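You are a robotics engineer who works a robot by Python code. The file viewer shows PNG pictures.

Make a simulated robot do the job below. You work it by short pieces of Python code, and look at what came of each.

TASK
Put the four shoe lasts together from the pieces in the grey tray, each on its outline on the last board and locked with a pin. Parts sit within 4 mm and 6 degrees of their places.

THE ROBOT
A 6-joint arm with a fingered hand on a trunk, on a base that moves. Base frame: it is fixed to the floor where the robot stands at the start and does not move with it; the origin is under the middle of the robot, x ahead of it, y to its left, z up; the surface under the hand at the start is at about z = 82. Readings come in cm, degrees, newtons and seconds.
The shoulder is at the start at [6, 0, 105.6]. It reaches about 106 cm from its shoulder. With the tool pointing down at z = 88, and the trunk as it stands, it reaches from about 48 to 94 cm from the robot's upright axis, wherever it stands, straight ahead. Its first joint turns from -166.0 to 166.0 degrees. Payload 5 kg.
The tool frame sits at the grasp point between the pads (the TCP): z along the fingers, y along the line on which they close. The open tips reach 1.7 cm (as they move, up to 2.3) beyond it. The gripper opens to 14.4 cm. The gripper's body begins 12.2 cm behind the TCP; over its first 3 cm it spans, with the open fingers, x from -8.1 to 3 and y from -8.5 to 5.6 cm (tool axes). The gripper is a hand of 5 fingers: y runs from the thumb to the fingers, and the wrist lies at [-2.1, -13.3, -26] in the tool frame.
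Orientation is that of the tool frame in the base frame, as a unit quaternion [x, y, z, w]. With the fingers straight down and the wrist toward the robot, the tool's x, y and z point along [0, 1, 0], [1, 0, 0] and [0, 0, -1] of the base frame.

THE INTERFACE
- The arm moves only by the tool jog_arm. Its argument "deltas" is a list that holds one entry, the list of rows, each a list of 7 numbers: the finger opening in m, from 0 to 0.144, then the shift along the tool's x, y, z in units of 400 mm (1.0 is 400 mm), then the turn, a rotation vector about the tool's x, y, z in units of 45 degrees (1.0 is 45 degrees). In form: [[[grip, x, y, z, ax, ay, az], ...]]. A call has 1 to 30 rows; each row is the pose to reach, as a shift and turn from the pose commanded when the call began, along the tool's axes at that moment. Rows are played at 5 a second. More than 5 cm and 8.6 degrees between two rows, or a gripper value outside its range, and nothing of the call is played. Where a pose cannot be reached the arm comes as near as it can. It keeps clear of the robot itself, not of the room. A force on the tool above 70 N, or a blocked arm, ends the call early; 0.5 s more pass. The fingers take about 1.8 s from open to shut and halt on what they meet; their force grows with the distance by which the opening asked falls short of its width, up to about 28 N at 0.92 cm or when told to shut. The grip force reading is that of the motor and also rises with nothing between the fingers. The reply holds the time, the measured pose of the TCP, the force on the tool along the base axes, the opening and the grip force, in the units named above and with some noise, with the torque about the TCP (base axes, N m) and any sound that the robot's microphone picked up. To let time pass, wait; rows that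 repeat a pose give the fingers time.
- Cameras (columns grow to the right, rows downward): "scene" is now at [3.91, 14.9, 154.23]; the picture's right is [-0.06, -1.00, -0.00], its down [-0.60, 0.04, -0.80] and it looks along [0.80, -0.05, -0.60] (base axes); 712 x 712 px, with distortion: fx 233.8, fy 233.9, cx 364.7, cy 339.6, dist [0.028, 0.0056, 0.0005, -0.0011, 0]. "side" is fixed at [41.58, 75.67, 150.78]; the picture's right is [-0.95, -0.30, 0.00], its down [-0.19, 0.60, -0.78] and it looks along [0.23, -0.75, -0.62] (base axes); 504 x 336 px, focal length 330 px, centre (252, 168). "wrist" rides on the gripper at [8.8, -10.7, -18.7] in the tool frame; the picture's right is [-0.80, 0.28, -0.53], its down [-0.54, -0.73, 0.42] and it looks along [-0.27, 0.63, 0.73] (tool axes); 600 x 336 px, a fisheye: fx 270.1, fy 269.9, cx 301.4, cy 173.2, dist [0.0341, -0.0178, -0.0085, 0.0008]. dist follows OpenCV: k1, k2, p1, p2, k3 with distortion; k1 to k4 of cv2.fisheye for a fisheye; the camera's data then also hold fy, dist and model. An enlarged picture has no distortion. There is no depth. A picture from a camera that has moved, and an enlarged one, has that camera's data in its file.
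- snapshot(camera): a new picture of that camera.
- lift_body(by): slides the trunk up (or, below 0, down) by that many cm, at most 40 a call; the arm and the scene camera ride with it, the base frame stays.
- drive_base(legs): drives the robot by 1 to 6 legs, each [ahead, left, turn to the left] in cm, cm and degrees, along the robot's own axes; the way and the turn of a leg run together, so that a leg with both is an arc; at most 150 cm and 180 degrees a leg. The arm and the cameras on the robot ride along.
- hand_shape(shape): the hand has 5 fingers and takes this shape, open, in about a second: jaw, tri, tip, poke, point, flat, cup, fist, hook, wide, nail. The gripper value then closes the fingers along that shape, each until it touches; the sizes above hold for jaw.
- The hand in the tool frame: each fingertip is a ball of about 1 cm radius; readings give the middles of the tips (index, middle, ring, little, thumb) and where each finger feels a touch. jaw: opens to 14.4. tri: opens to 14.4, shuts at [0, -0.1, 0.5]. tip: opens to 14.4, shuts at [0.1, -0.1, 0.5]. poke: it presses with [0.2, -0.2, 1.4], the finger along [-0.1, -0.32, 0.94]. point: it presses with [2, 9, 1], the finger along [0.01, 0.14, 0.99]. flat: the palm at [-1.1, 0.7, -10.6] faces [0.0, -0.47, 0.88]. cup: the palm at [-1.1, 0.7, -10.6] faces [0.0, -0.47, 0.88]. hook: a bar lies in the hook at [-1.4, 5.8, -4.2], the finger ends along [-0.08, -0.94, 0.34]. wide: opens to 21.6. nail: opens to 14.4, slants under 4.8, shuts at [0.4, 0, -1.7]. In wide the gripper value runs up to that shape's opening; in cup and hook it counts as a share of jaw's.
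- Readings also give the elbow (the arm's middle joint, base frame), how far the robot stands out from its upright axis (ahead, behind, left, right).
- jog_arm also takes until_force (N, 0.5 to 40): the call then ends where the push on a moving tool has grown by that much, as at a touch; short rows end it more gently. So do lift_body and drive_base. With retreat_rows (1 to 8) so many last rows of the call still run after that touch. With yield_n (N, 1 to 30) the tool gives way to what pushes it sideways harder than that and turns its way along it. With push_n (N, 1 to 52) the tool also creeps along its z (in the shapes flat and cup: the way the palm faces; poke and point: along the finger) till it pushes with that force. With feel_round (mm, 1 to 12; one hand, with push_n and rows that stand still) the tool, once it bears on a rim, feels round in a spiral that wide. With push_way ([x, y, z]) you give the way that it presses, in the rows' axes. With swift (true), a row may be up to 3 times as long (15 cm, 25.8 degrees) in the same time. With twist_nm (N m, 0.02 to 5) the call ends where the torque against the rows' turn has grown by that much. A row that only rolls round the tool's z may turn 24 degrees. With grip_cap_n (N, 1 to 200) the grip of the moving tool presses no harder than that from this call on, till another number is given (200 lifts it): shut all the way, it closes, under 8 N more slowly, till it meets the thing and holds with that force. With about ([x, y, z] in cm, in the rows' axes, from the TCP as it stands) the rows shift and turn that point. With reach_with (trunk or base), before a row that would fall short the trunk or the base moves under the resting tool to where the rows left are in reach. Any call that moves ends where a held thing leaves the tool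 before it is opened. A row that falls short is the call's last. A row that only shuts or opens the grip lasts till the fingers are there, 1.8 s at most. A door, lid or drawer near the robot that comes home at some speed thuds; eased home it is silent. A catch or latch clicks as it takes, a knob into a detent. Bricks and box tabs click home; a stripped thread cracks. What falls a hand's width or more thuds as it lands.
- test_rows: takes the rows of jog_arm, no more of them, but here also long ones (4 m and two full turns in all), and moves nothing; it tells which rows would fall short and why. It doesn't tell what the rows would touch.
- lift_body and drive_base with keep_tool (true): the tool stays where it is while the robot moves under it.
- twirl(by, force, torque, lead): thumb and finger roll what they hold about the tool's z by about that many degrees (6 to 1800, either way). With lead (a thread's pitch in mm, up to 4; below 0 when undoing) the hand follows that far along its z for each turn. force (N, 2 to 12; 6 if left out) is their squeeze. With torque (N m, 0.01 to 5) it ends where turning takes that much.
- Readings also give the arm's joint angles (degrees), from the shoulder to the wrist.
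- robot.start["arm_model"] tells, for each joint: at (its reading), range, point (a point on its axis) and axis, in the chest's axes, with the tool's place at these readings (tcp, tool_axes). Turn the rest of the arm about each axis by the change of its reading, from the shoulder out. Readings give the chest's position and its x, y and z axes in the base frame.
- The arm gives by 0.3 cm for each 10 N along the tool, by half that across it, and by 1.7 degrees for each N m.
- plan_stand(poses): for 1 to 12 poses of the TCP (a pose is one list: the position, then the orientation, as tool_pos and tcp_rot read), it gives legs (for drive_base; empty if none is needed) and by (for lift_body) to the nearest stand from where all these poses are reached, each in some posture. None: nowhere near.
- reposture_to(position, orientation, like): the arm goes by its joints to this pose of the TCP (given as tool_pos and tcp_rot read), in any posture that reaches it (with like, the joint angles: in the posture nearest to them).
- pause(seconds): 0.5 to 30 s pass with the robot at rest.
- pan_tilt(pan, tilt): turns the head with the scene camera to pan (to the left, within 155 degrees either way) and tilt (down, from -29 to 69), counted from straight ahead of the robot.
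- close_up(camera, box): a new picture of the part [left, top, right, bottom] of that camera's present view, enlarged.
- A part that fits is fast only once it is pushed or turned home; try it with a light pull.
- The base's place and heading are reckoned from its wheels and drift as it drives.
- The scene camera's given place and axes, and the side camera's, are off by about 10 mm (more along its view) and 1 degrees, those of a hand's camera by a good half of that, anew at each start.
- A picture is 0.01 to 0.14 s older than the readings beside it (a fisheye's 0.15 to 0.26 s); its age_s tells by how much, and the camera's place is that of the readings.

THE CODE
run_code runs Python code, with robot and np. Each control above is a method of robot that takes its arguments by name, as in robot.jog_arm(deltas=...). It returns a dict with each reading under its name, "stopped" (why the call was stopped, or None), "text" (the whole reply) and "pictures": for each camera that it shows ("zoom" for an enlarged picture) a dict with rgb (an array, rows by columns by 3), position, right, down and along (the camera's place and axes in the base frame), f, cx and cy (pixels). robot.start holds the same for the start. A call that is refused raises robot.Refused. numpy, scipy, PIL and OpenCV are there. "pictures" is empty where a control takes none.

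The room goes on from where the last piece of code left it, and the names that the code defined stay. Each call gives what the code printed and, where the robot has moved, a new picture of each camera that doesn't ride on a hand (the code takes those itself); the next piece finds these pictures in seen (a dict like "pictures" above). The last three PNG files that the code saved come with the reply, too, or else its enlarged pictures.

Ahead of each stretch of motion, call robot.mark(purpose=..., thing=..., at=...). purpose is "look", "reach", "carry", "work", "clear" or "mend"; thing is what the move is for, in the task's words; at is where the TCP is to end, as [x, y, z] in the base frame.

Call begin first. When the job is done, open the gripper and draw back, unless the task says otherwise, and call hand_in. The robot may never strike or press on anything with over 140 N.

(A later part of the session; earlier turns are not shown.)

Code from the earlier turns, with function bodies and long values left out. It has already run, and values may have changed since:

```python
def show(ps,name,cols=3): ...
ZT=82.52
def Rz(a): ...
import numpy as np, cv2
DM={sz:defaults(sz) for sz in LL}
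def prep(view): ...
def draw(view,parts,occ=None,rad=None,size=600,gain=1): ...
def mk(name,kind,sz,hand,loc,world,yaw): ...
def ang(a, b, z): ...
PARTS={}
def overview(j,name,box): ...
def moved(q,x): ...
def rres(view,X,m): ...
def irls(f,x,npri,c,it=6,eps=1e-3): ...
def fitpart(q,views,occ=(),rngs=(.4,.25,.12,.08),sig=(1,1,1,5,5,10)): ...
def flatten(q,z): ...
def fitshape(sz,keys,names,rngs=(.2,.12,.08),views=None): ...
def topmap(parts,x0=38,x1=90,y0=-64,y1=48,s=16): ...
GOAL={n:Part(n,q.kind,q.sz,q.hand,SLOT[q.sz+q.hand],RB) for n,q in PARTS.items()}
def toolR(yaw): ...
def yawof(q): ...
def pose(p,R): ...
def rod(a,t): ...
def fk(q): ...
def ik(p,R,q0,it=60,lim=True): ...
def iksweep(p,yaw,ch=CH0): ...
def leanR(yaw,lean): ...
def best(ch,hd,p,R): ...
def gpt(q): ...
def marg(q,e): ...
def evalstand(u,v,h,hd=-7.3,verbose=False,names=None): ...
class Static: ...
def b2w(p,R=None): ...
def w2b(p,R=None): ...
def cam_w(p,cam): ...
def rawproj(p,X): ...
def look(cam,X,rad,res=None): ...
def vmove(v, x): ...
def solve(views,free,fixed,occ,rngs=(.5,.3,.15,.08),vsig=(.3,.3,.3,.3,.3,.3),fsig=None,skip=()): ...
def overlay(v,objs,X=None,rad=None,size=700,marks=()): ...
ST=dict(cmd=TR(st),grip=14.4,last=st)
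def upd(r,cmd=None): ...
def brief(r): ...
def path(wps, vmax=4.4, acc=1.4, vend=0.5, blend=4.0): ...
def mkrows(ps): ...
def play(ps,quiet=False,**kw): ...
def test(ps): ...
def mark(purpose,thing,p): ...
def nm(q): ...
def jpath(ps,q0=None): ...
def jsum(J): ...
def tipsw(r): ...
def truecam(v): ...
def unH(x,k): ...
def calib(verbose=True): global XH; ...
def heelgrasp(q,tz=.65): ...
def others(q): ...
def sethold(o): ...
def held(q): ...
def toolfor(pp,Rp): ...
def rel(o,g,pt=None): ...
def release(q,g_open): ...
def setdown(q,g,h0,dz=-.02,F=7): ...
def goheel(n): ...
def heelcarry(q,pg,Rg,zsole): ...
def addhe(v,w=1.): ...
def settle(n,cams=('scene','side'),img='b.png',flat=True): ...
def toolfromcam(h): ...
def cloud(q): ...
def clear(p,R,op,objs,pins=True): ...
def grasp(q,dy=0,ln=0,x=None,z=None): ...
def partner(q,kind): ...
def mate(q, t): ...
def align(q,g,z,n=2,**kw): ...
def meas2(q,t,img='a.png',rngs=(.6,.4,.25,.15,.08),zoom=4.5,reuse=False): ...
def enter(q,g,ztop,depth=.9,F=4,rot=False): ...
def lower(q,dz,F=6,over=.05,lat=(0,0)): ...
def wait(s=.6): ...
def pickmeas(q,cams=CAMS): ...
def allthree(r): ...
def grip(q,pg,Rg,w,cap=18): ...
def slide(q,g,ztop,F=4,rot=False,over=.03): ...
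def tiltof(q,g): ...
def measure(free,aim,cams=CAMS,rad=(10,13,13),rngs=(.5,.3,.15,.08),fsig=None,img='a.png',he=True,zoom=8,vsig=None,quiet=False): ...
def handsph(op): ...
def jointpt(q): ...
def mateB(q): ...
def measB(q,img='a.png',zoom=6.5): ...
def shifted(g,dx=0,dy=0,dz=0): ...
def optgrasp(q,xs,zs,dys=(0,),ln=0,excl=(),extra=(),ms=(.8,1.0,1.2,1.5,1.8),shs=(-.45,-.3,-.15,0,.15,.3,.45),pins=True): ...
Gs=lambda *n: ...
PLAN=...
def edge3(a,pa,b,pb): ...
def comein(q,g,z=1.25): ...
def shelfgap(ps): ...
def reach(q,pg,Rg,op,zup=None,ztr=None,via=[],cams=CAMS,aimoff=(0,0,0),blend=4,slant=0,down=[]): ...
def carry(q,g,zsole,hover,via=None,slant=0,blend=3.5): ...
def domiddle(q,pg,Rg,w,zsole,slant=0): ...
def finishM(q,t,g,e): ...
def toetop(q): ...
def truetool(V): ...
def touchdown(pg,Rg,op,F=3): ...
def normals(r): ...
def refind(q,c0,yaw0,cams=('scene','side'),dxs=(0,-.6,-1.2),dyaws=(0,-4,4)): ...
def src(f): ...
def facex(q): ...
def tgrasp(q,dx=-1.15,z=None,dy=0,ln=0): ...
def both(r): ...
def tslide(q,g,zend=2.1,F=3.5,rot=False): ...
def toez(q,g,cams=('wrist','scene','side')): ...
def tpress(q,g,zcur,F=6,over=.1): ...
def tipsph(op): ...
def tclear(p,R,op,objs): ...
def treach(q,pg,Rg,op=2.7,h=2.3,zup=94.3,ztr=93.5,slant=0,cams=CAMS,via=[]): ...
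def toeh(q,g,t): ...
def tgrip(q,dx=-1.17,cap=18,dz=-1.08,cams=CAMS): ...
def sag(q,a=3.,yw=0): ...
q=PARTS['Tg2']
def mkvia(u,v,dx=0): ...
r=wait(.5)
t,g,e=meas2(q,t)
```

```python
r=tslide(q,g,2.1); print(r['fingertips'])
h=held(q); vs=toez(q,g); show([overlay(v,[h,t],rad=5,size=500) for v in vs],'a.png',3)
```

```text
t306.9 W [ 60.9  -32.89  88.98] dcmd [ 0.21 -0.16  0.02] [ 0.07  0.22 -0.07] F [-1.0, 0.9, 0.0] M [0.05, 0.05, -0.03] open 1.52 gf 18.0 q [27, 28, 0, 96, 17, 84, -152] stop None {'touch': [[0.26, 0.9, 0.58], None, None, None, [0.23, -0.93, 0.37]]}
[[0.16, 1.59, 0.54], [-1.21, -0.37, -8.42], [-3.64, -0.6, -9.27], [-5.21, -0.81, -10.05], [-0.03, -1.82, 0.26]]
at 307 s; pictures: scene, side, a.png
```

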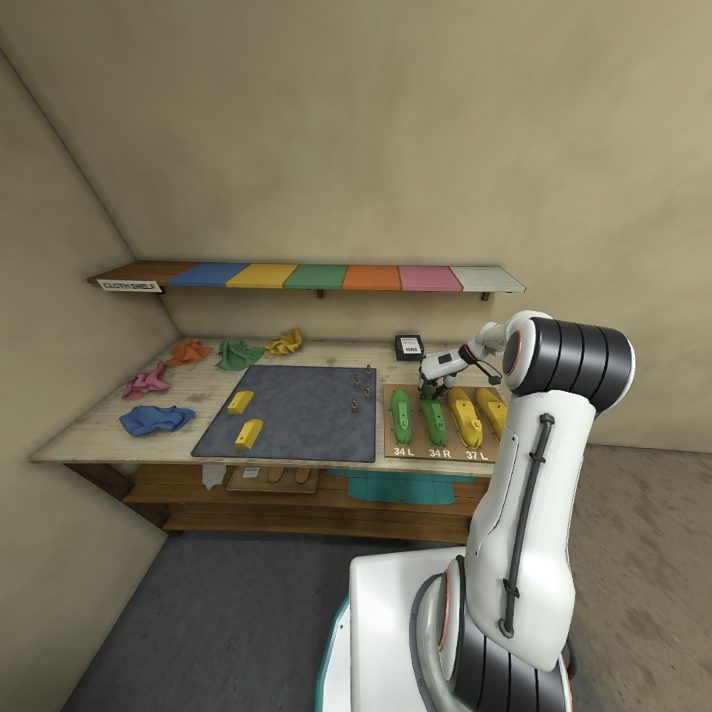

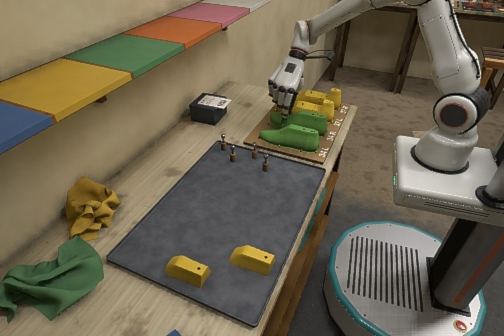

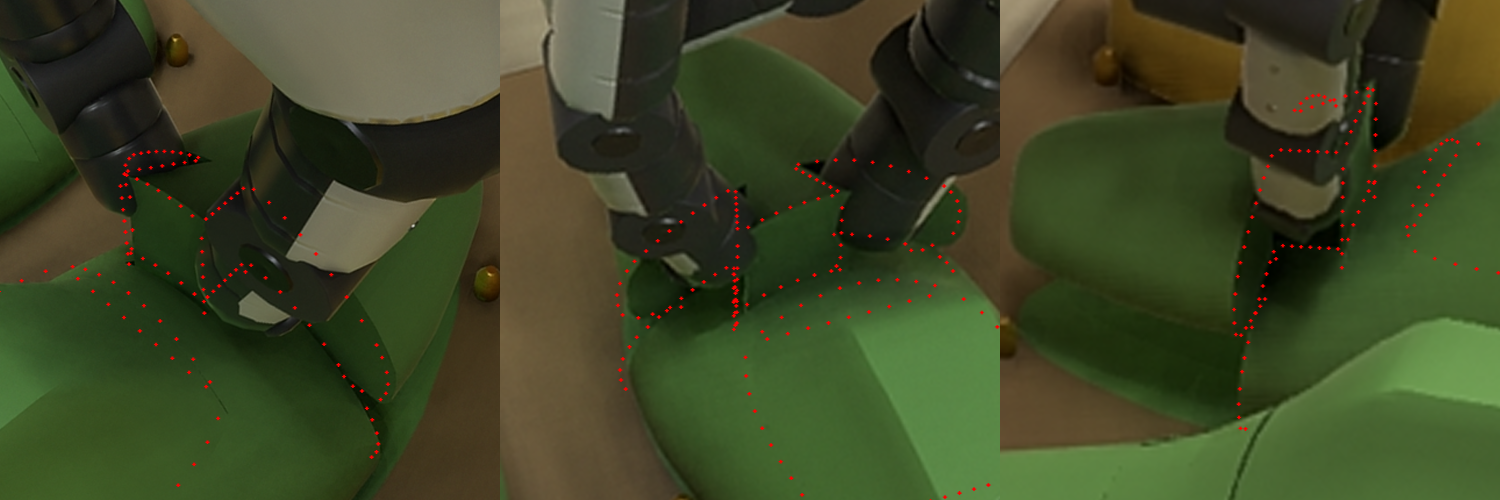

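```python
r=release(q,2.7); brief(r); print(r['fingertips']); toeh(q,g,t)
```

```text
t308.4 W [ 60.89 -33.03  88.94] dcmd [ 0.2  -0.3  -0.02] [ 0.07  0.22 -0.07] F [1.1, 0.3, -0.8] M [0.04, 0.02, 0.01] open 2.75 gf 0.2 q [27, 28, 0, 96, 17, 84, -152] stop None {}
[[0.04, 2.34, 0.62], [-1.23, -0.54, -7.26], [-3.55, -0.79, -8.25], [-5.2, -1.17, -8.99], [-0.03, -2.41, 0.31]]
0.3 d=[ 0.061  0.004 -0.034] rot=[ 0.24 -1.48 -0.3 ] ['wrist:Tg2 n32 med0.008 in91%', 'scene:Tg2 n29 med0.014 in83%', 'side:Tg2 n13 med0.011 in92%']
0.8 d=[-0.017  0.044  0.79 ] rot=[ 0.61 -0.07 -0.71] ['wrist:Tg2 n15 med0.036 in47%', 'scene:Tg2 n7 med0.010 in100%', 'side:Tg2 n5 med0.013 in100%']
1.3 d=[0.069 0.067 1.094] rot=[ 1.05 -0.98  0.37] ['wrist:Tg2 n12 med0.019 in75%', 'scene:Tg2 n7 med0.007 in100%', 'side:Tg2 n12 med0.014 in83%']
1.8 d=[ 0.036 -0.043  1.832] rot=[-0.58  0.89  0.19] ['wrist:Tg2 n11 med0.018 in55%', 'scene:Tg2 n7 med0.006 in100%', 'side:Tg2 n6 med0.018 in67%']
2.2 d=[-3.900e-02  2.000e-03  2.264e+00] rot=[-0.32  0.67  0.19] ['wrist:Tg2 n14 med0.017 in57%', 'scene:Tg2 n9 med0.005 in100%', 'side:Tg2 n9 med0.016 in89%']
at 308 s; pictures: scene, side, a.png
```

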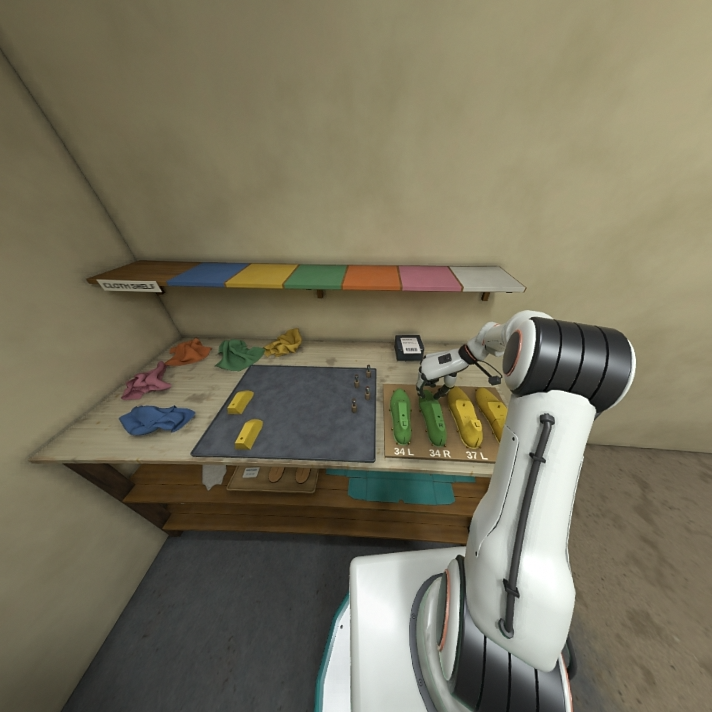

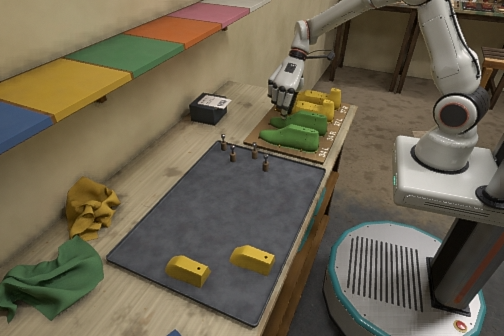

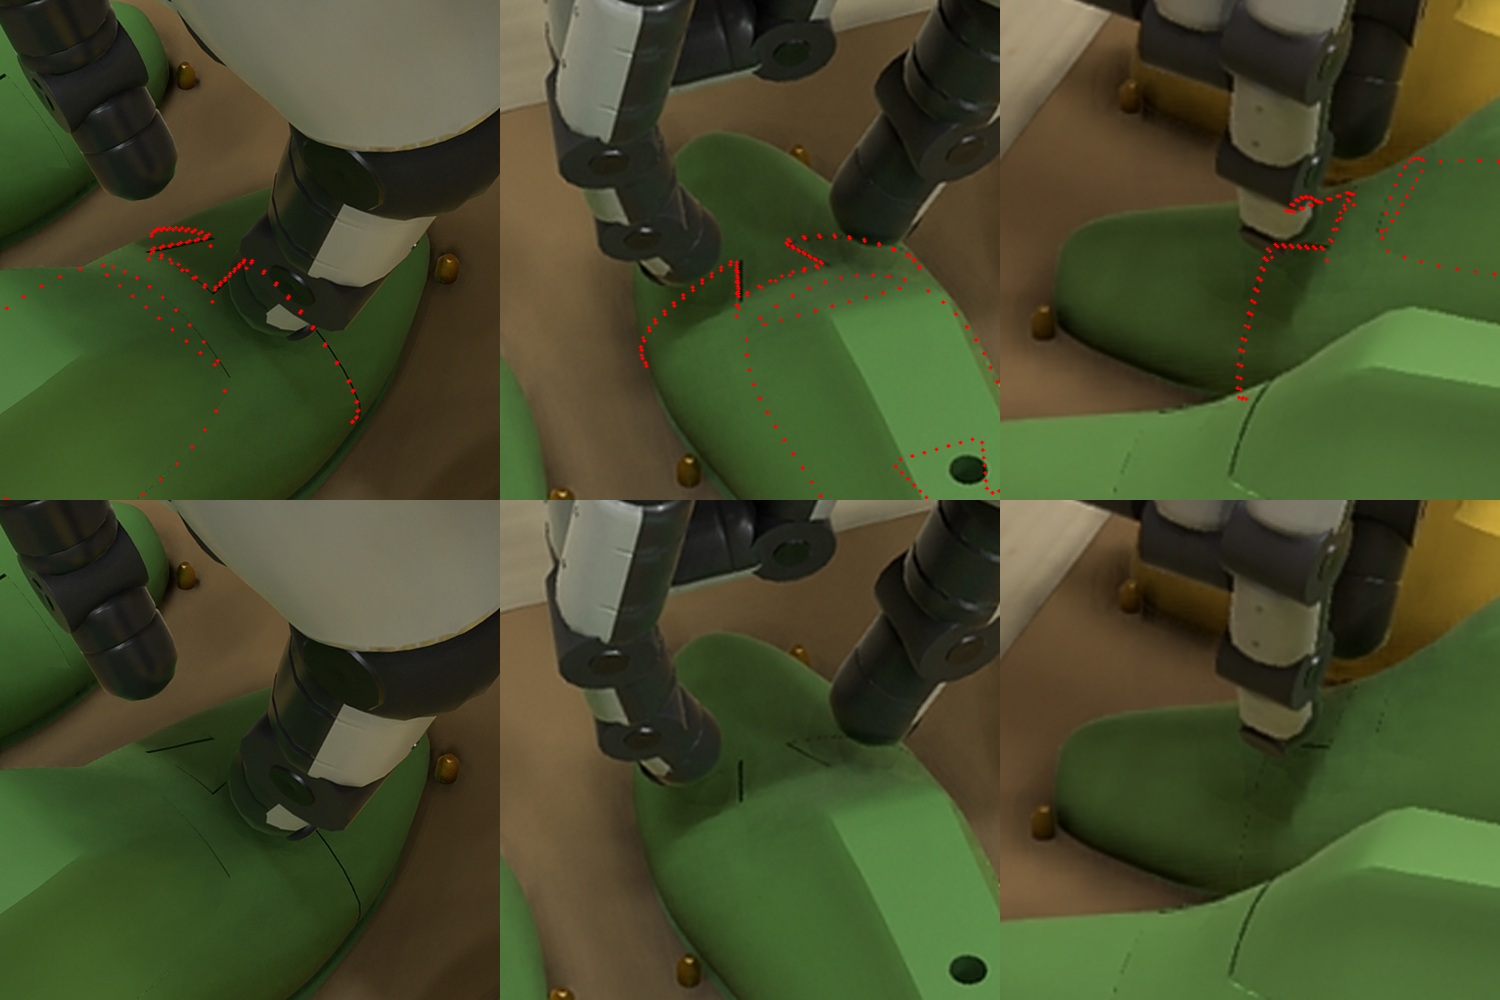

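```python
PARTS[q.name]=g.copy(); print(PLAN)
for n in ('By2','By1'):
    q=PARTS[n]; V,O=measure([q],q.w(q.cen()),cams=('scene','side'),rngs=(.4,.25,.15,.08),fsig=[(.5,.5,.02,.1,.1,5)],img=n+'.png'); print(rel(O[0],q)); flatten(O[0],ZT); PARTS[n]=O[0]
d=DM['37']
for n,a in (('By2',(-10,0,9.4,d['hs']+1.7)),('By1',(-3,8,9.4,d['hs']+1.9))):
    q=PARTS[n]; pg,Rg,w=grasp(q,*a); print(n,pg.round(2),round(w,2),[clear(pg,Rg,op,[q]) for op in (w,w+1,w+2,w+2.5)])
    g=mateB(q); o=q; hold=(Rg.T@(o.p-pg),Rg.T@o.R); Rt=g.R@hold[1].T; pt=g.p-Rt@hold[0]
    ps=path([(np.r_[pg[:2],95],Rg,6),(pg,Rg,6),(np.r_[pg[:2],95],Rg,6),(pt+[0,0,5],Rt,6),(pt,Rt,6)]); print(jsum(jpath(ps)),shelfgap(ps),'stretch',g.stretch,rel(g,GOAL[n]))
    gg=g.copy(); print([clear(pt,Rt,op,[p for p in PARTS.values() if p.name!=n]) for op in (w,5.3,6)])
```

```text
{'Bg1': (-5, 15, 8.6, np.float64(5.8021908561442315)), 'My1': (0, 0, 12, 2.8), 'My2': (-8, 0, 12.8, 2.5), 'Ty2': (-8, 0, 19.9, 1.4), 'Ty1': (5, 0, 20.4, 1.4), 'Tg1': (0, 0, 18.2, 1.35), 'Tg2': (0, 0, 18.2, 1.35), 'By1': (-3, 15, 9.4, np.float64(6.25927368628847)), 'By2': (-10, 0, 9.4, np.float64(6.05927368628847))}
scene:By2 n84 med0.006 in98% | side:By2 n82 med0.005 in99% | scene:fixed n79 med0.005 d=[-0.06  0.21  0.37  0.1  -0.09 -0.03] | side:fixed n45 med0.004 d=[-0.01 -0.   -0.    0.    0.    0.  ]
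By2 B37R c=[55.06 28.91 84.17] ypr=[-7.39 -0.01 -0.01] sd [0.02 0.02 0.02 0.09 0.09 0.15]
d=[-0.001  0.     0.003] rot=[-0.01 -0.01  0.08]
scene:By1 n79 med0.006 in99% | side:By1 n85 med0.005 in95% | scene:fixed n17 med0.008 d=[ 0.02  0.25  0.32  0.07 -0.04  0.02] | side:fixed n5 med0.003 d=[ 0. -0.  0.  0. -0.  0.]
By1 B37L c=[68.86 36.43 84.16] ypr=[-7.41 -0.01 -0.02] sd [0.03 0.02 0.02 0.09 0.09 0.15]
d=[ 0.016  0.    -0.008] rot=[-0.02 -0.01 -0.01]
By2 [54.67 28.97 84.77] 3.77 [{'By2': -0.45}, {'By2': 0.0}, {'By2': 0.42}, {'By2': 0.63}]
end [  48.   36.   82.   -1.  102. -163.] min [ -41.    4.   81.   -3.   35. -163.] max [ 48.  36. 119.  36. 106. -67.] maxstep 8 err 0.00 sv 6.8 14.6 stretch 0.08415623245865778 d=[-0.015  0.164  0.   ] rot=[0.   0.   0.61]
[{'HyR': 0.99, 'My2': 0.59}, {'My2': 0.8}, {'My2': 0.97}]
By1 [68.39 36.49 84.96] 3.62 [{'By1': -0.11}, {'By1': 0.35}, {'By1': 0.8}, {'By1': 1.02}]
end [  40.   23.  102.   11.   88. -165.] min [ -39.    9.   47.    9.   49. -165.] max [ 40.  57. 113.  33.  92. -69.] maxstep 12 err 0.01 sv 5.7 14.5 stretch 0.02840521536588092 d=[0.015 0.047 0.   ] rot=[0.   0.   0.34]
[{'HyL': 0.79, 'My1': 0.82}, {'HyL': 1.19, 'My1': 1.15}, {}]
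at 308 s; pictures: By2.png, By1.png
```

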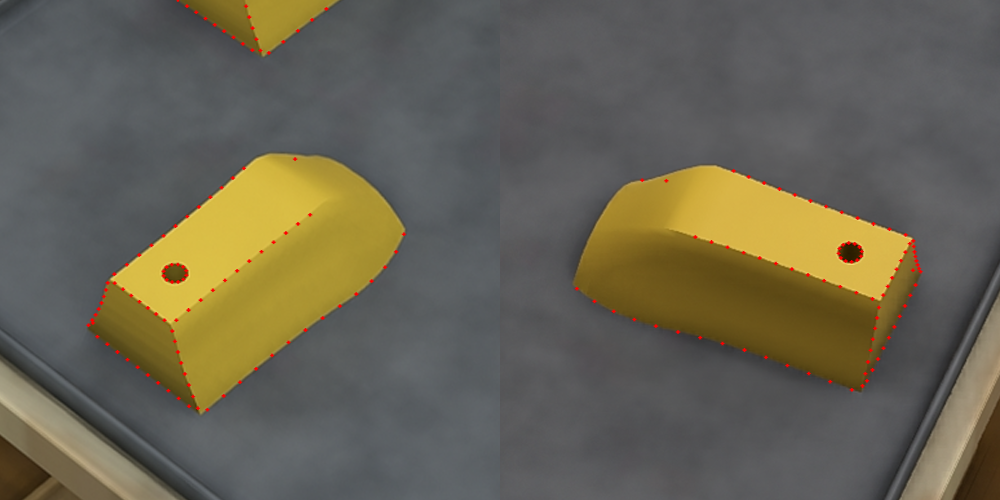

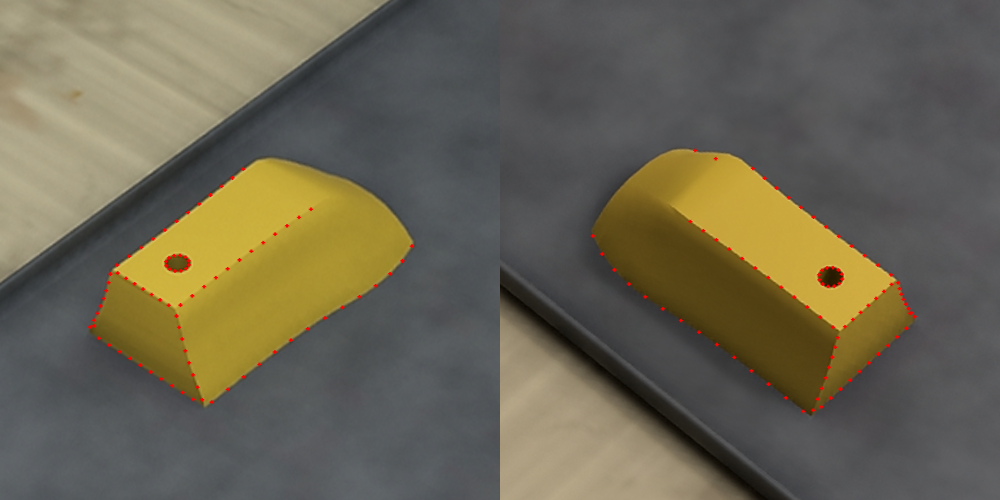

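```python
p0,R0=b2w(*ST['cmd']); pu=np.r_[p0[:2]+[0,1.],94.5]; mark('clear',nm(PARTS['Tg2']),pu)
r=play(path([(pu,R0,2.7)],vend=.9),quiet=True)
q=PARTS['By2']; pg,Rg,w=grasp(q,-10,0,9.4,d['hs']+1.7); mark('reach',nm(q),pg)
r=robot.hand_shape(shape='tri'); ST['grip']=14.4; upd(r); brief(r)
op=6.4
ps=path([(np.r_[pg[:2],92.5],Rg,op),(pg,Rg,op)],blend=4,vend=.4); ps=[(p,R,14.4+(op-14.4)*np.clip((i+1)/8,0,1)) for i,(p,R,_) in enumerate(ps)]
cl={}
for p,R,gg in ps:
    for k,v in clear(p,R,gg,list(PARTS.values())).items(): cl[k]=min(v,cl.get(k,9))
J=jpath(ps); print(len(ps),jsum(J),shelfgap(ps),cl); assert min(cl.values())>.3 and J[:,6].max()<.1
r=play(ps); print(r['fingertips'])
V,O=measure([q],q.w(q.cen()),img=None,rngs=(.7,.4,.2,.08),fsig=[(.2,.2,.02,.1,.1,1)],vsig=(.5,.5,.5,.3,.3,.3)); print(rel(O[0],q)); PARTS[q.name]=O[0]
tw=tipsw(r); show([overlay(v,list(PARTS.values()),rad=8,size=500,marks=[(tw[i],1.) for i in (0,1,4)]) for v in V],'a.png',len(V))
```

```text
t310.5 W [ 60.75 -31.8   94.38] dcmd [ 0.06 -0.07 -0.12] [0.06 0.1  0.04] F [-0.3, -0.4, -0.2] M [-0.01, -0.01, 0.0] open 13.19 gf 0.0 q [26, 24, 0, 95, 14, 89, -149] stop None {}
19 end [-41.  34.  93.  36.  31. -76.] min [ -41.   12.   92.   15.   31. -149.] max [ 25.  34. 112.  36.  88. -70.] maxstep 7 err 0.00 sv 6.1 14.0 {'By2': 0.68}
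t315.5 W [54.76 28.82 85.06] dcmd [ 0.09 -0.14  0.29] [ 0.22  0.12 -0.04] F [-1.4, 0.4, -0.4] M [0.03, 0.0, 0.04] open 6.32 gf 0.1 q [-40, 34, 0, 94, 37, 32, -76] stop None {}
[[1.2, 4.1, 0.47], [-1.22, 4.27, 0.46], [-3.52, -0.99, -7.95], [-5.23, -1.11, -8.71], [-0.03, -4.26, 0.32]]
wrist:By2 n69 med0.007 in100% | scene:By2 n68 med0.006 in99% | side:By2 n67 med0.006 in99% | wrist:fixed n15 med0.006 d=[-0.09  0.01 -0.05  0.07  0.07  0.  ] | scene:fixed n1 med9.000 d=[0.02 0.27 0.22 0.03 0.   0.03] | side:fixed n42 med0.008 d=[ 0.  0.  0.  0.  0. -0.]
By2 B37R c=[55.07 28.91 84.16] ypr=[-7.35 -0.01 -0.02] sd [0.02 0.02 0.02 0.09 0.09 0.17]
d=[ 0.009 -0.005 -0.003] rot=[-0.02 -0.01  0.03]
at 316 s; pictures: scene, side, a.png
```

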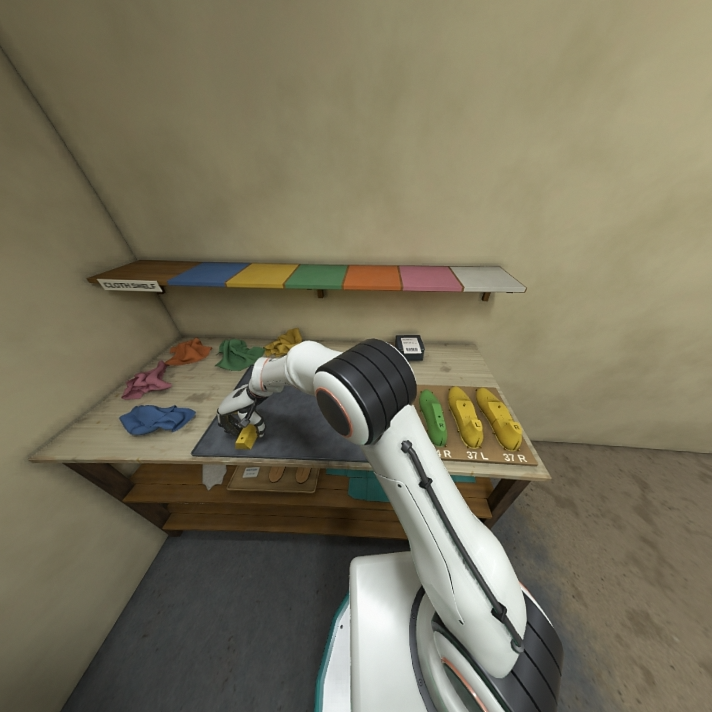

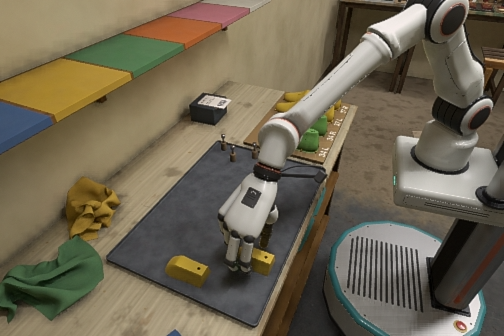

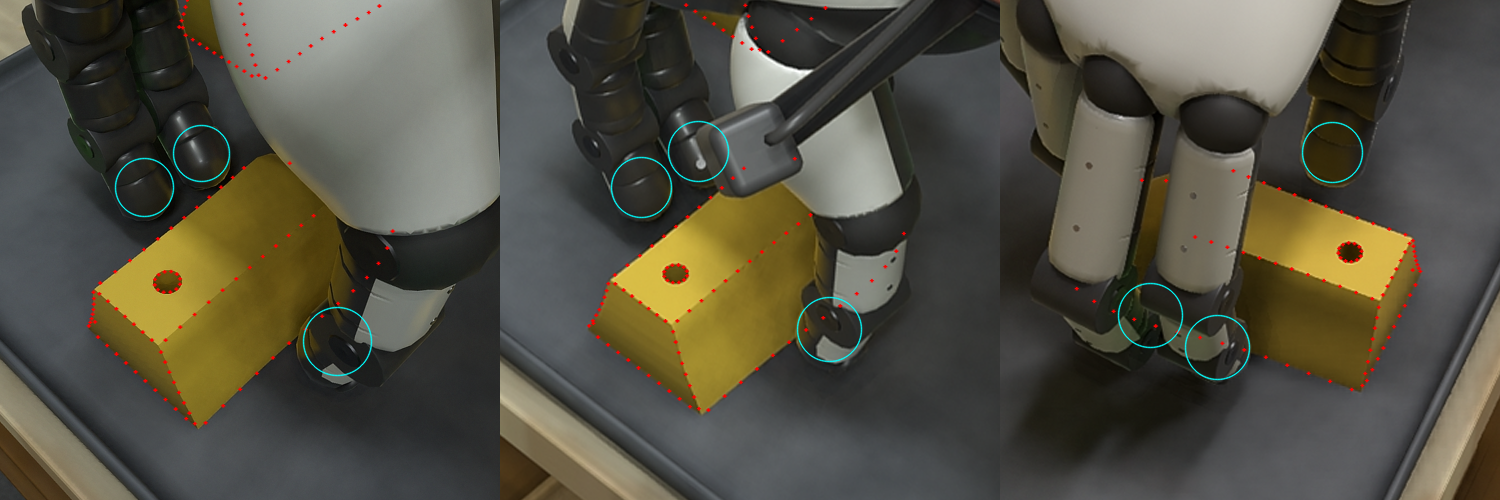

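```python
q=PARTS['By2']; pg,Rg,w=grasp(q,-10,0,9.4,d['hs']+1.7); pg=pg+[0,.08,-.08]
r=grip(q,pg,Rg,w+.4,cap=14); normals(r); o=pickmeas(q)
tw=tipsw(r); show([overlay(v,[o],rad=8,size=500,marks=[(tw[i],1.) for i in (0,1,4)]) for v in ST['V']],'a.png',3)
```

```text
t317.4 W [54.69 28.97 84.89] dcmd [ 0.01 -0.07  0.2 ] [0.24 0.12 0.18] F [-0.3, 0.3, 2.3] M [0.03, -0.03, 0.0] open 4.12 gf 14.1 q [-40, 34, 0, 94, 37, 32, -77] stop None {'touch': [[1.08, 2.01, 0.77], [-1.4, 2.37, 0.87], None, None, [0.15, -1.89, 0.65]]}
[[1.22, 2.81, 0.47], [-1.24, 3.05, 0.51], [-3.43, -0.79, -9.26], [-5.21, -0.81, -9.93], [0.15, -2.74, 0.29]]
0 down 20 plan -10 len 0.87
1 down 27 plan -13 len 0.79
4 down 23 plan 0 len 0.92
wrist:By2 n70 med0.006 in97% | scene:By2 n71 med0.006 in100% | side:By2 n68 med0.007 in97% | wrist:fixed n7 med0.005 d=[-0.05 -0.01  0.11  0.04 -0.06  0.17] | scene:fixed n1 med9.000 d=[ 0.04  0.35  0.25 -0.01 -0.01  0.03] | side:fixed n41 med0.008 d=[ 0.  0.  0.  0.  0. -0.]
By2 B37R c=[54.96 28.73 84.24] ypr=[-12.2   -0.14  -0.19] sd [0.02 0.04 0.05 0.29 0.21 0.18]
moved by grip d=[-0.09  -0.186  0.082] rot=[-0.18 -0.12 -4.84]
at 317 s; pictures: scene, side, a.png
```

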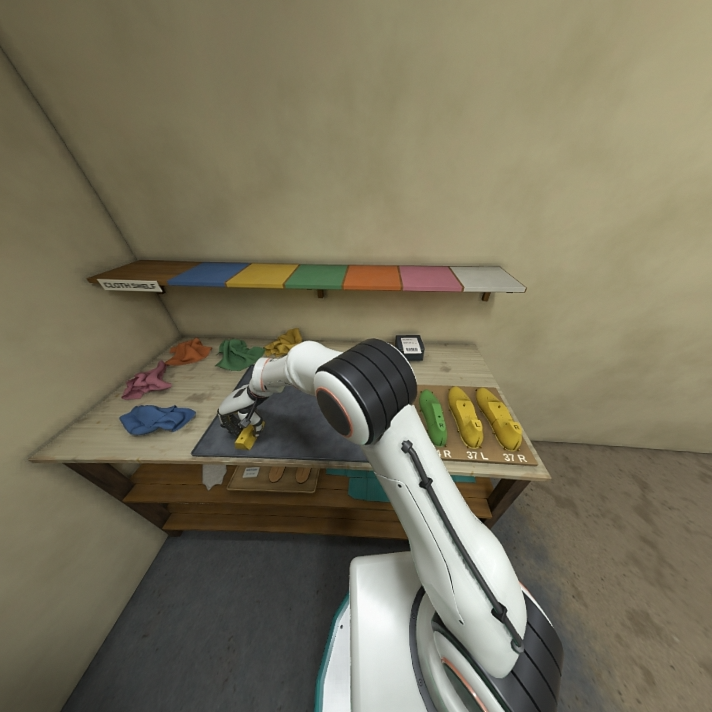

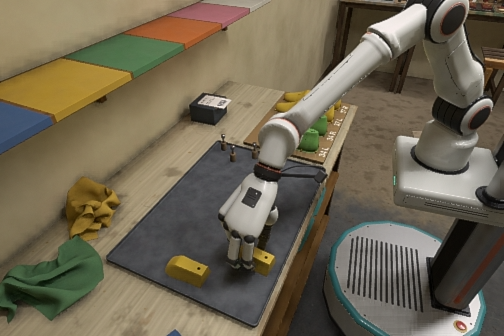

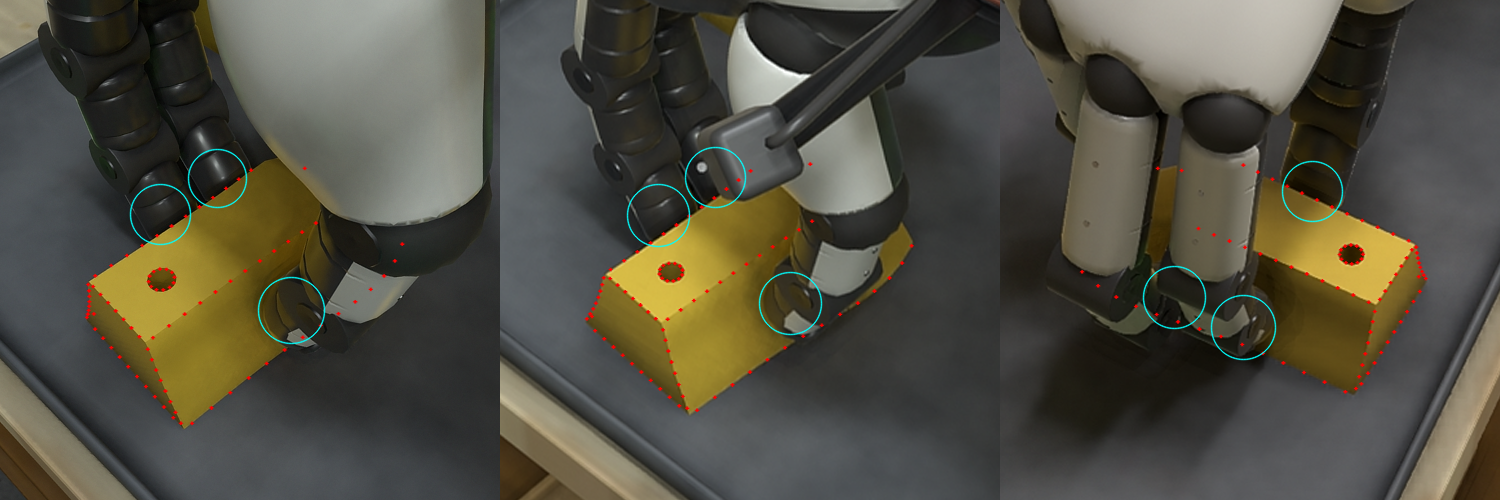

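```python
q=PARTS['By2']; p0,R0=b2w(*ST['cmd']); mark('carry',nm(q),p0+[0,0,1.5])
r=play([(p0+[0,0,z],R0,0) for z in (.3,.8,1.3,1.5)]); print(r['fingertips']); normals(r)
h=held(q); V,O=measure([h],h.w(h.cen()),img=None,rngs=(.8,.5,.3,.15,.08),fsig=[(1,1,1,10,15,10)]); print(rel(O[0],h))
tw=tipsw(r); print([(O[0].R.T@(tw[i]-O[0].p)-[0,0,d['hs']]).round(2) for i in (0,1,4)])
show([overlay(v,[O[0]],rad=8,size=500,marks=[(tw[i],1.) for i in (0,1,4)]) for v in V],'a.png',3)
```

```text
t318.7 W [54.8  28.72 86.34] dcmd [ 0.12 -0.32  0.15] [0.24 0.12 0.18] F [0.3, 1.0, -0.7] M [-0.04, 0.04, -0.03] open 3.82 gf 14.1 q [-40, 32, 0, 93, 35, 33, -75] stop None {'touch': [[1.12, 1.98, 0.69], [-1.28, 2.09, 0.78], None, None, [-0.04, -1.72, 0.59]]}
[[1.28, 2.59, 0.48], [-1.21, 2.91, 0.43], [-3.47, -0.55, -9.31], [-5.27, -0.79, -10.01], [0.03, -2.47, 0.29]]
0 down 18 plan -15 len 0.66
1 down 23 plan -5 len 0.89
4 down 22 plan -5 len 0.81
wrist:By2 n70 med0.010 in96% | scene:By2 n74 med0.006 in97% | side:By2 n70 med0.005 in96% | wrist:fixed n7 med0.008 d=[-0.01 -0.13  0.03 -0.08  0.2   0.43] | scene:fixed n1 med9.000 d=[ 0.09  0.54  0.3   0.02 -0.02  0.03] | side:fixed n42 med0.008 d=[-0.    0.01 -0.    0.   -0.   -0.  ]
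By2 B37R c=[55.02 28.8  85.26] ypr=[-15.    -0.44  -1.51] sd [0.02 0.04 0.05 0.3  0.21 0.18]
d=[ 0.045  0.076 -0.484] rot=[-1.33 -0.26 -2.81]
[array([8.43, 2.49, 2.33]), array([10.93,  2.72,  2.36]), array([ 9.49, -2.61,  2.36])]
at 319 s; pictures: scene, side, a.png
```

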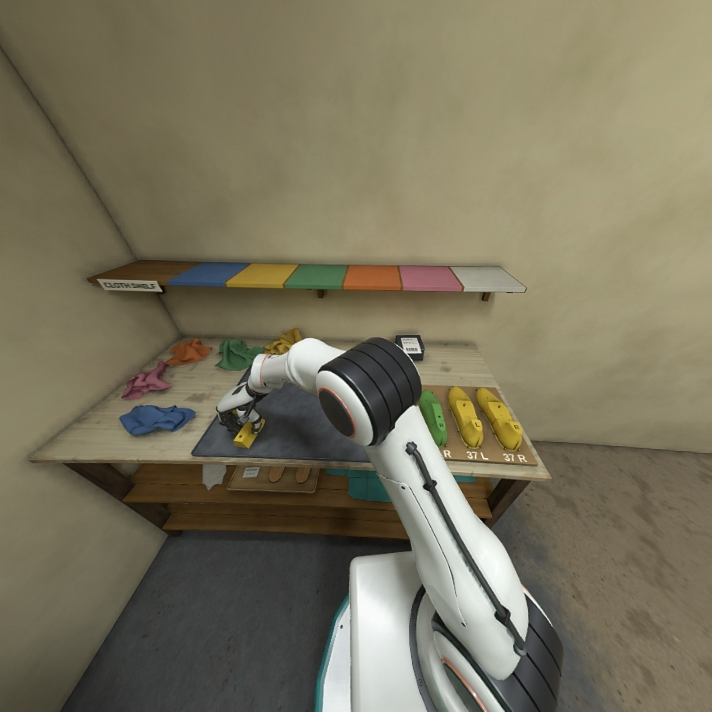

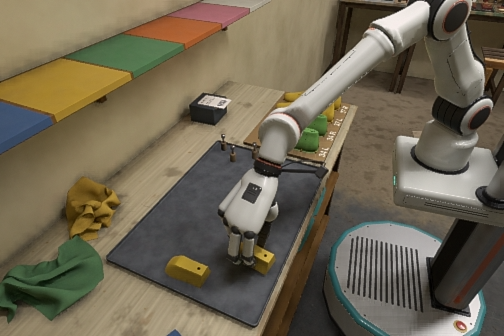

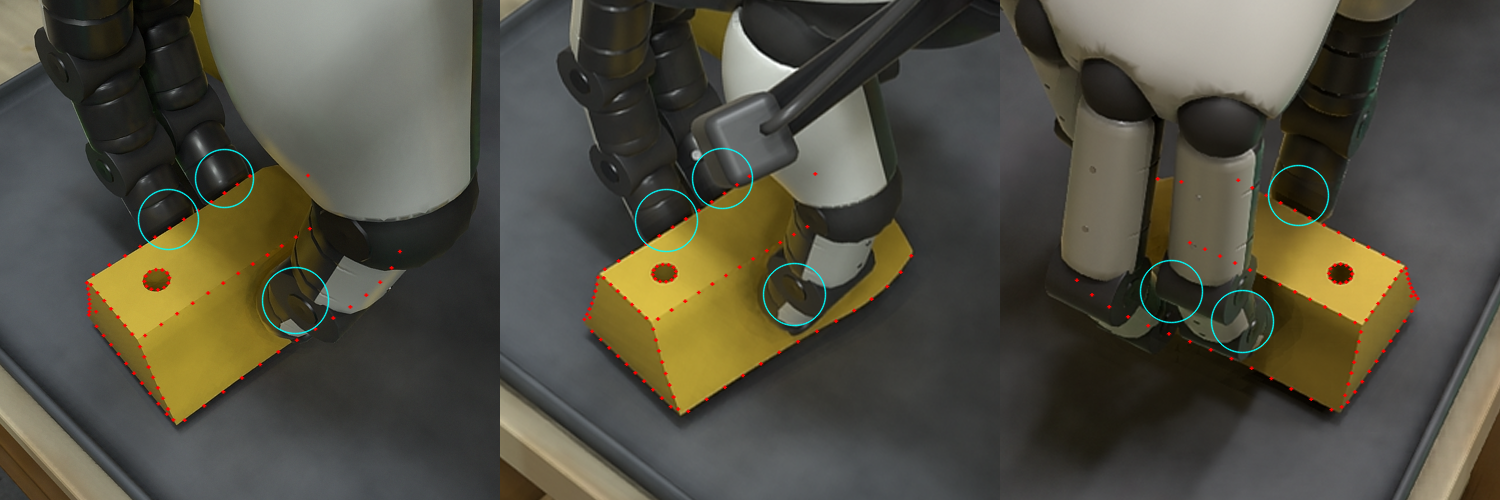

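```python
sethold(O[0]); q=PARTS['By2']; r=wait(.7); brief(r); print(r['fingertips']); normals(r)
h=held(q); V,O=measure([h],h.w(h.cen()),img=None,rngs=(.8,.5,.3,.15,.08),fsig=[(1,1,1,10,15,10)]); print(rel(O[0],h))
tw=tipsw(r); print([(O[0].R.T@(tw[i]-O[0].p)-[0,0,d['hs']]).round(2) for i in (0,1,4)])
show([overlay(v,[O[0]],rad=8,size=500,marks=[(tw[i],1.) for i in (0,1,4)]) for v in V],'a.png',3)
```

```text
t319.4 W [54.81 28.73 86.33] dcmd [ 0.13 -0.31  0.14] [0.13 0.14 0.05] F [-1.6, 0.1, -1.3] M [0.02, -0.01, -0.01] open 3.29 gf 13.7 q [-40, 32, 0, 93, 35, 33, -75] stop None {'touch': [[1.06, 1.88, 0.86], [-1.25, 2.07, 0.89], None, None, [-0.01, -1.83, 0.69]]}
[[1.2, 2.55, 0.49], [-1.2, 2.76, 0.64], [-3.47, -0.55, -9.31], [-5.27, -0.79, -10.01], [-0.01, -2.66, 0.33]]
0 down 28 plan -12 len 0.78
1 down 20 plan -4 len 0.74
4 down 23 plan 0 len 0.90
wrist:By2 n71 med0.008 in99% | scene:By2 n77 med0.006 in99% | side:By2 n71 med0.006 in96% | wrist:fixed n6 med0.023 d=[ 0.04 -0.05  0.18 -0.04  0.08  0.36] | scene:fixed n1 med9.000 d=[ 0.08  0.6   0.37  0.01 -0.02  0.02] | side:fixed n42 med0.008 d=[-0.    0.01  0.    0.   -0.   -0.  ]
By2 B37R c=[55.07 28.83 85.27] ypr=[-15.8    0.2   -1.64] sd [0.02 0.04 0.06 0.29 0.21 0.18]
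d=[0.044 0.047 0.013] rot=[-0.13  0.67 -0.78]
[array([8.43, 2.4 , 2.28]), array([10.84,  2.55,  2.14]), array([ 9.51, -2.84,  2.29])]
at 319 s; pictures: scene, side, a.png
```

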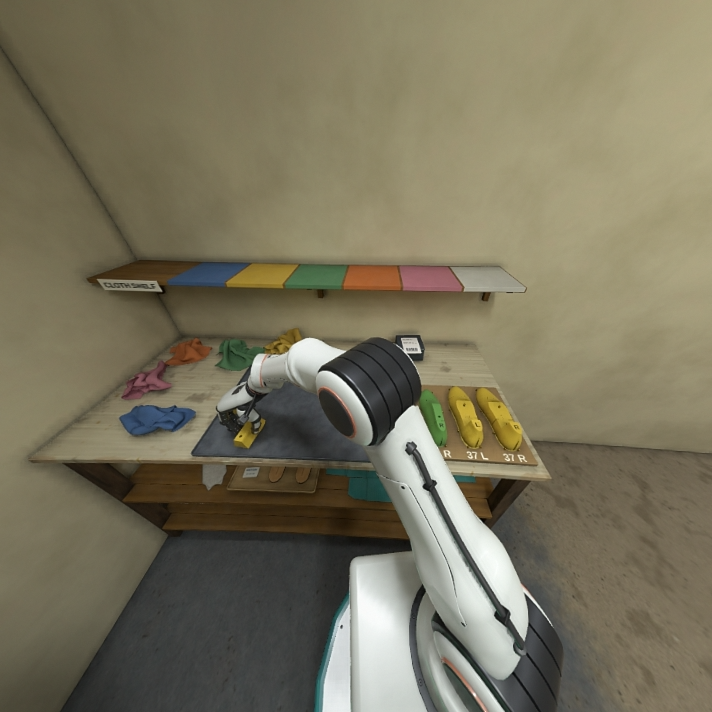

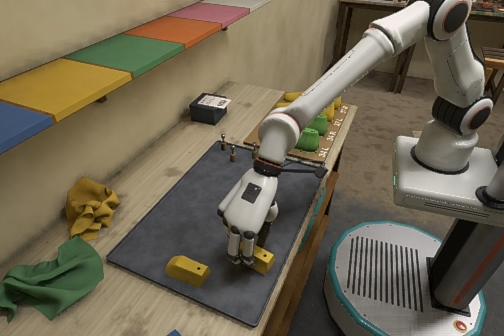

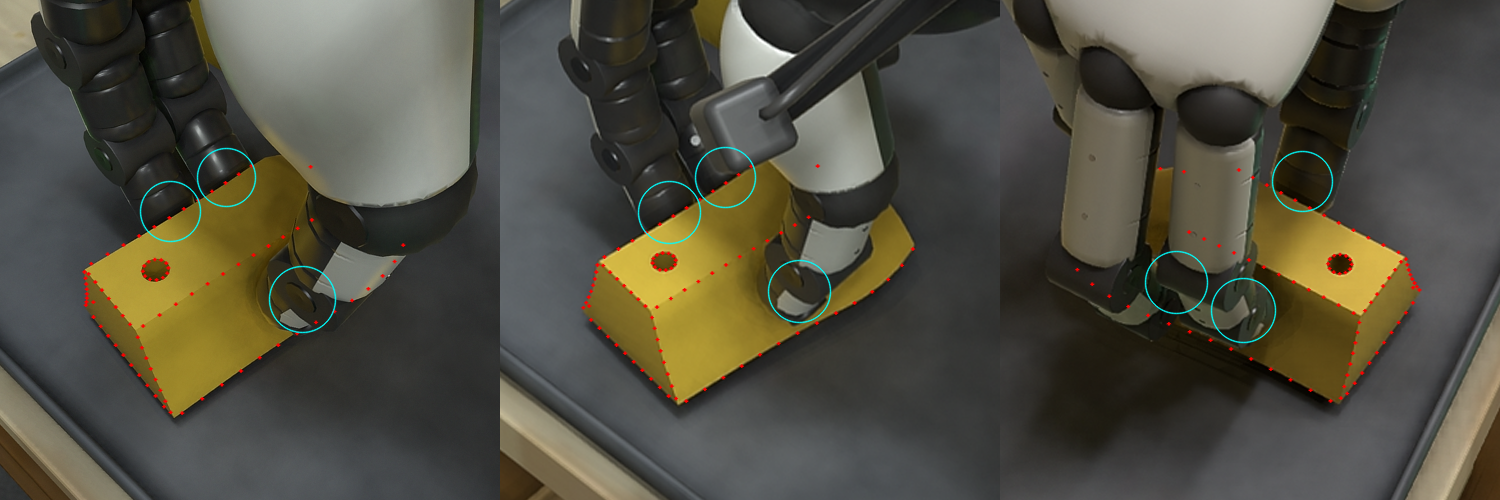

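```python
sethold(O[0]); q=PARTS['By2']; g=mateB(q)
p0,R0=b2w(*ST['cmd']); ph,Rh=toolfor(g.p,g.R)
ps=path([(np.r_[p0[:2],96],R0,0),(np.r_[ph[:2],96],Rh,0),(ph,Rh,0)]); J=jpath(ps); print(jsum(J)); print(J[-5:].round(1))
print(robot.start['arm_model'])
print(robot.test_rows(deltas=[mkrows(ps[::2]+[ps[-1]])])['text'])
```

```text
end [  48.   39.   77.   -7.  111. -172.] min [ -41.    4.   76.   -9.   33. -173.] max [ 48.  39. 118.  33. 116. -67.] maxstep 7 err 0.00 sv 6.6
[[  45.    30.8   82.    -6.5  112.6 -169.1    0.     9.9]
 [  47.3   35.6   76.1   -9.3  115.8 -172.4    0.     9.2]
 [  47.8   37.9   76.    -8.3  113.4 -172.6    0.     9.2]
 [  47.8   38.8   76.8   -7.2  111.2 -172.3    0.     9.3]
 [  47.8   39.1   77.    -6.9  110.5 -172.2    0.     9.3]]
{'at': [55.32, -9.32, 0.0, 111.32, 15.39, 70.44, -87.74], 'range': [[-164.0, 164.0], [-84.0, 118.0], [0.0, 0.0], [2.0, 147.0], [-164.0, 164.0], [-164.0, 164.0], [-172.0, 172.0]], 'point': [[5.98, 0.02, -17.14], [5.98, 0.03, 0.03], [5.0, 1.44, 10.5], [4.91, 1.57, 35.56], [12.68, -9.66, 36.67], [28.2, -32.1, 30.88], [32.41, -32.1, 25.29]], 'axis': [[0.0002, -0.0003, -1.0], [0.8224, 0.569, 0.0], [0.0, 0.0, 0.0], [0.8224, 0.569, 0.0], [0.5566, -0.8045, -0.2075], [0.9921, 0.0334, 0.121], [0.6016, -0.0007, -0.7988]], 'slides': [False, False, False, False, False, False, False], 'tcp': [41.53, -29.99, 4.86], 'tool_axes': [[0.0008, 1.0, -0.0002], [1.0, -0.0008, -0.0002], [-0.0002, -0.0002, -1.0]]}
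every row is in reach
fingertips at the last pose, as now bent (base frame): [[50.9, -52.1, 90.1], [53.3, -52.3, 90.0], [55.0, -56.3, 99.8], [56.7, -56.7, 100.5], [51.3, -57.5, 90.0]]
at 319 s; pictures: scene, side
```

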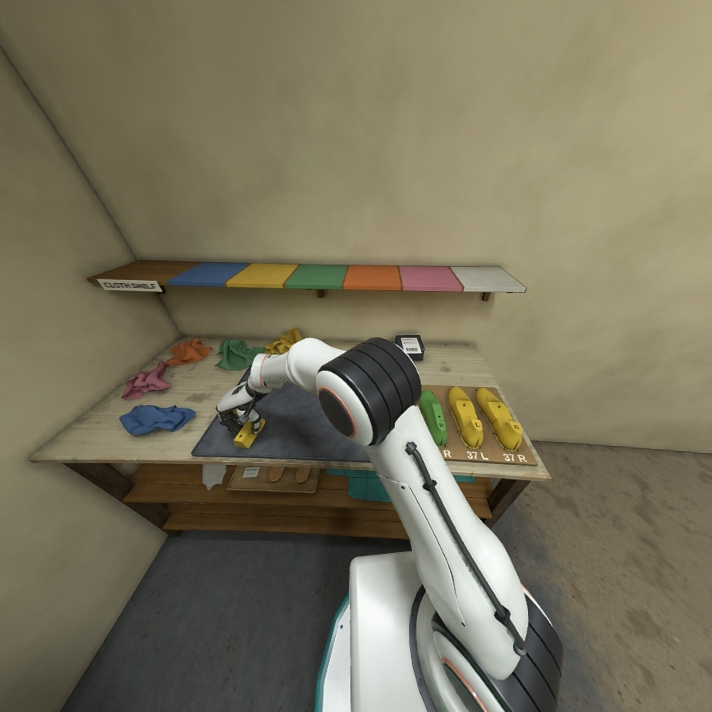

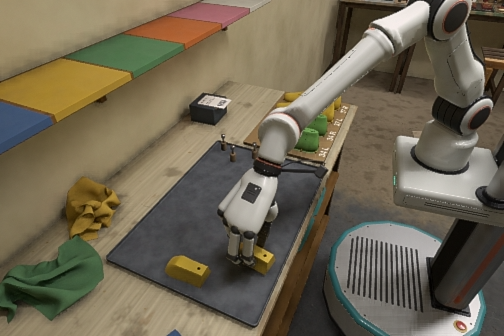

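```python
r=ST['last']; ch=np.array(r['chest position']); Rc=np.array(r['chest axes']).T
pb,Rb=w2b(ph+[0,0,1],Rh); q0=J[-1,:6]
for dv in ([0,0,0],[0,0,12],[0,0,-10],[0,0,-20],[0,0,-30],[0,-5,0],[0,-10,0],[-5,0,0],[5,0,0]):
    qq,e,sv=ik(Rc.T@(pb-ch-dv),Rc.T@Rb,q0,lim=False); print(dv,np.round(qq,1),round(e,2))
for a in (1,2,3,4,6):
    ps2=[(p,Rz(a)@R if i>len(ps)-6 else R,gg) for i,(p,R,gg) in enumerate(ps)]
    print(a,jpath(ps2)[-1,5].round(1),robot.test_rows(deltas=[mkrows(ps2[::2]+[ps2[-1]])])['text'][:300].split('fingertips')[0])
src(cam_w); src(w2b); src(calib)
```

```text
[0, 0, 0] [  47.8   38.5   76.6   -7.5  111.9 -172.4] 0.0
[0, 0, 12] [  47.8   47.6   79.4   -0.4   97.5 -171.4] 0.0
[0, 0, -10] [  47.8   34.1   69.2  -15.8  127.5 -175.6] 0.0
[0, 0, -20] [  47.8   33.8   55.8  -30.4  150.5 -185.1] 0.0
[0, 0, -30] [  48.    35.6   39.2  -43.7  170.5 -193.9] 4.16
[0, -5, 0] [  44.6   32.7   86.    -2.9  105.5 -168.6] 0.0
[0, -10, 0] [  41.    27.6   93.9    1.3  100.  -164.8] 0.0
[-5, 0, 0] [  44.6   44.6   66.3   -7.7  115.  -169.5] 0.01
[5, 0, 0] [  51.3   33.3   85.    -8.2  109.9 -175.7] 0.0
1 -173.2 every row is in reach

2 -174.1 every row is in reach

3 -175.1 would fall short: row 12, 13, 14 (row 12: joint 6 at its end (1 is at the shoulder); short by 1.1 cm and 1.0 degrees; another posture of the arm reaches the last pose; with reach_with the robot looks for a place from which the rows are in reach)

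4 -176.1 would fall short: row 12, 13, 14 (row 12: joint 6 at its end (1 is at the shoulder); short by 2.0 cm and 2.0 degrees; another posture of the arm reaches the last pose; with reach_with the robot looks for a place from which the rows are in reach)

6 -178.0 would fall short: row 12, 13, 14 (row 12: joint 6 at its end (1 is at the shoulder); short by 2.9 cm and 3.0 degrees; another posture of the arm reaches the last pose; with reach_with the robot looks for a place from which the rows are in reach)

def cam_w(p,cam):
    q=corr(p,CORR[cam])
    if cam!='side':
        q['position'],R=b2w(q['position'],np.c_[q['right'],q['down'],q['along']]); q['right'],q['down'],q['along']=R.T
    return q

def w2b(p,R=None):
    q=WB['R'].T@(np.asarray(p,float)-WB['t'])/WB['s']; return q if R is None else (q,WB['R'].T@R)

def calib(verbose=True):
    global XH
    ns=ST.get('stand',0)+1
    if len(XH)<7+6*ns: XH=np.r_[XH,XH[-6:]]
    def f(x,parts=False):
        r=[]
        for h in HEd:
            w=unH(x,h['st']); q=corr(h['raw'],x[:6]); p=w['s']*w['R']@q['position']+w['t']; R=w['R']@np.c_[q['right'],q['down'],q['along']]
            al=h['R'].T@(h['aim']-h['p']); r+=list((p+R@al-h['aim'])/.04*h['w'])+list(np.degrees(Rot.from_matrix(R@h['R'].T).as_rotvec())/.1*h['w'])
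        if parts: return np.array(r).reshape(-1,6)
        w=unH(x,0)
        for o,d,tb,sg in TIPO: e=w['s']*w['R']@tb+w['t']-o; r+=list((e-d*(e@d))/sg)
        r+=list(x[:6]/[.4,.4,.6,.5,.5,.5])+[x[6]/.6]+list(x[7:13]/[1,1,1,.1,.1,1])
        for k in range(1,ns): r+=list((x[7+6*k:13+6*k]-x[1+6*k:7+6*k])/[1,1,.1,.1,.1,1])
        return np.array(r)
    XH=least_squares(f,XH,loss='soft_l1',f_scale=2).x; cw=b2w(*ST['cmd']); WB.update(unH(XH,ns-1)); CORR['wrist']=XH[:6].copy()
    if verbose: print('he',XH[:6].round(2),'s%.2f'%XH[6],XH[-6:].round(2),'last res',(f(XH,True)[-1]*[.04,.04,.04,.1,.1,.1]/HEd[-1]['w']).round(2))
at 319 s; pictures: scene, side
```

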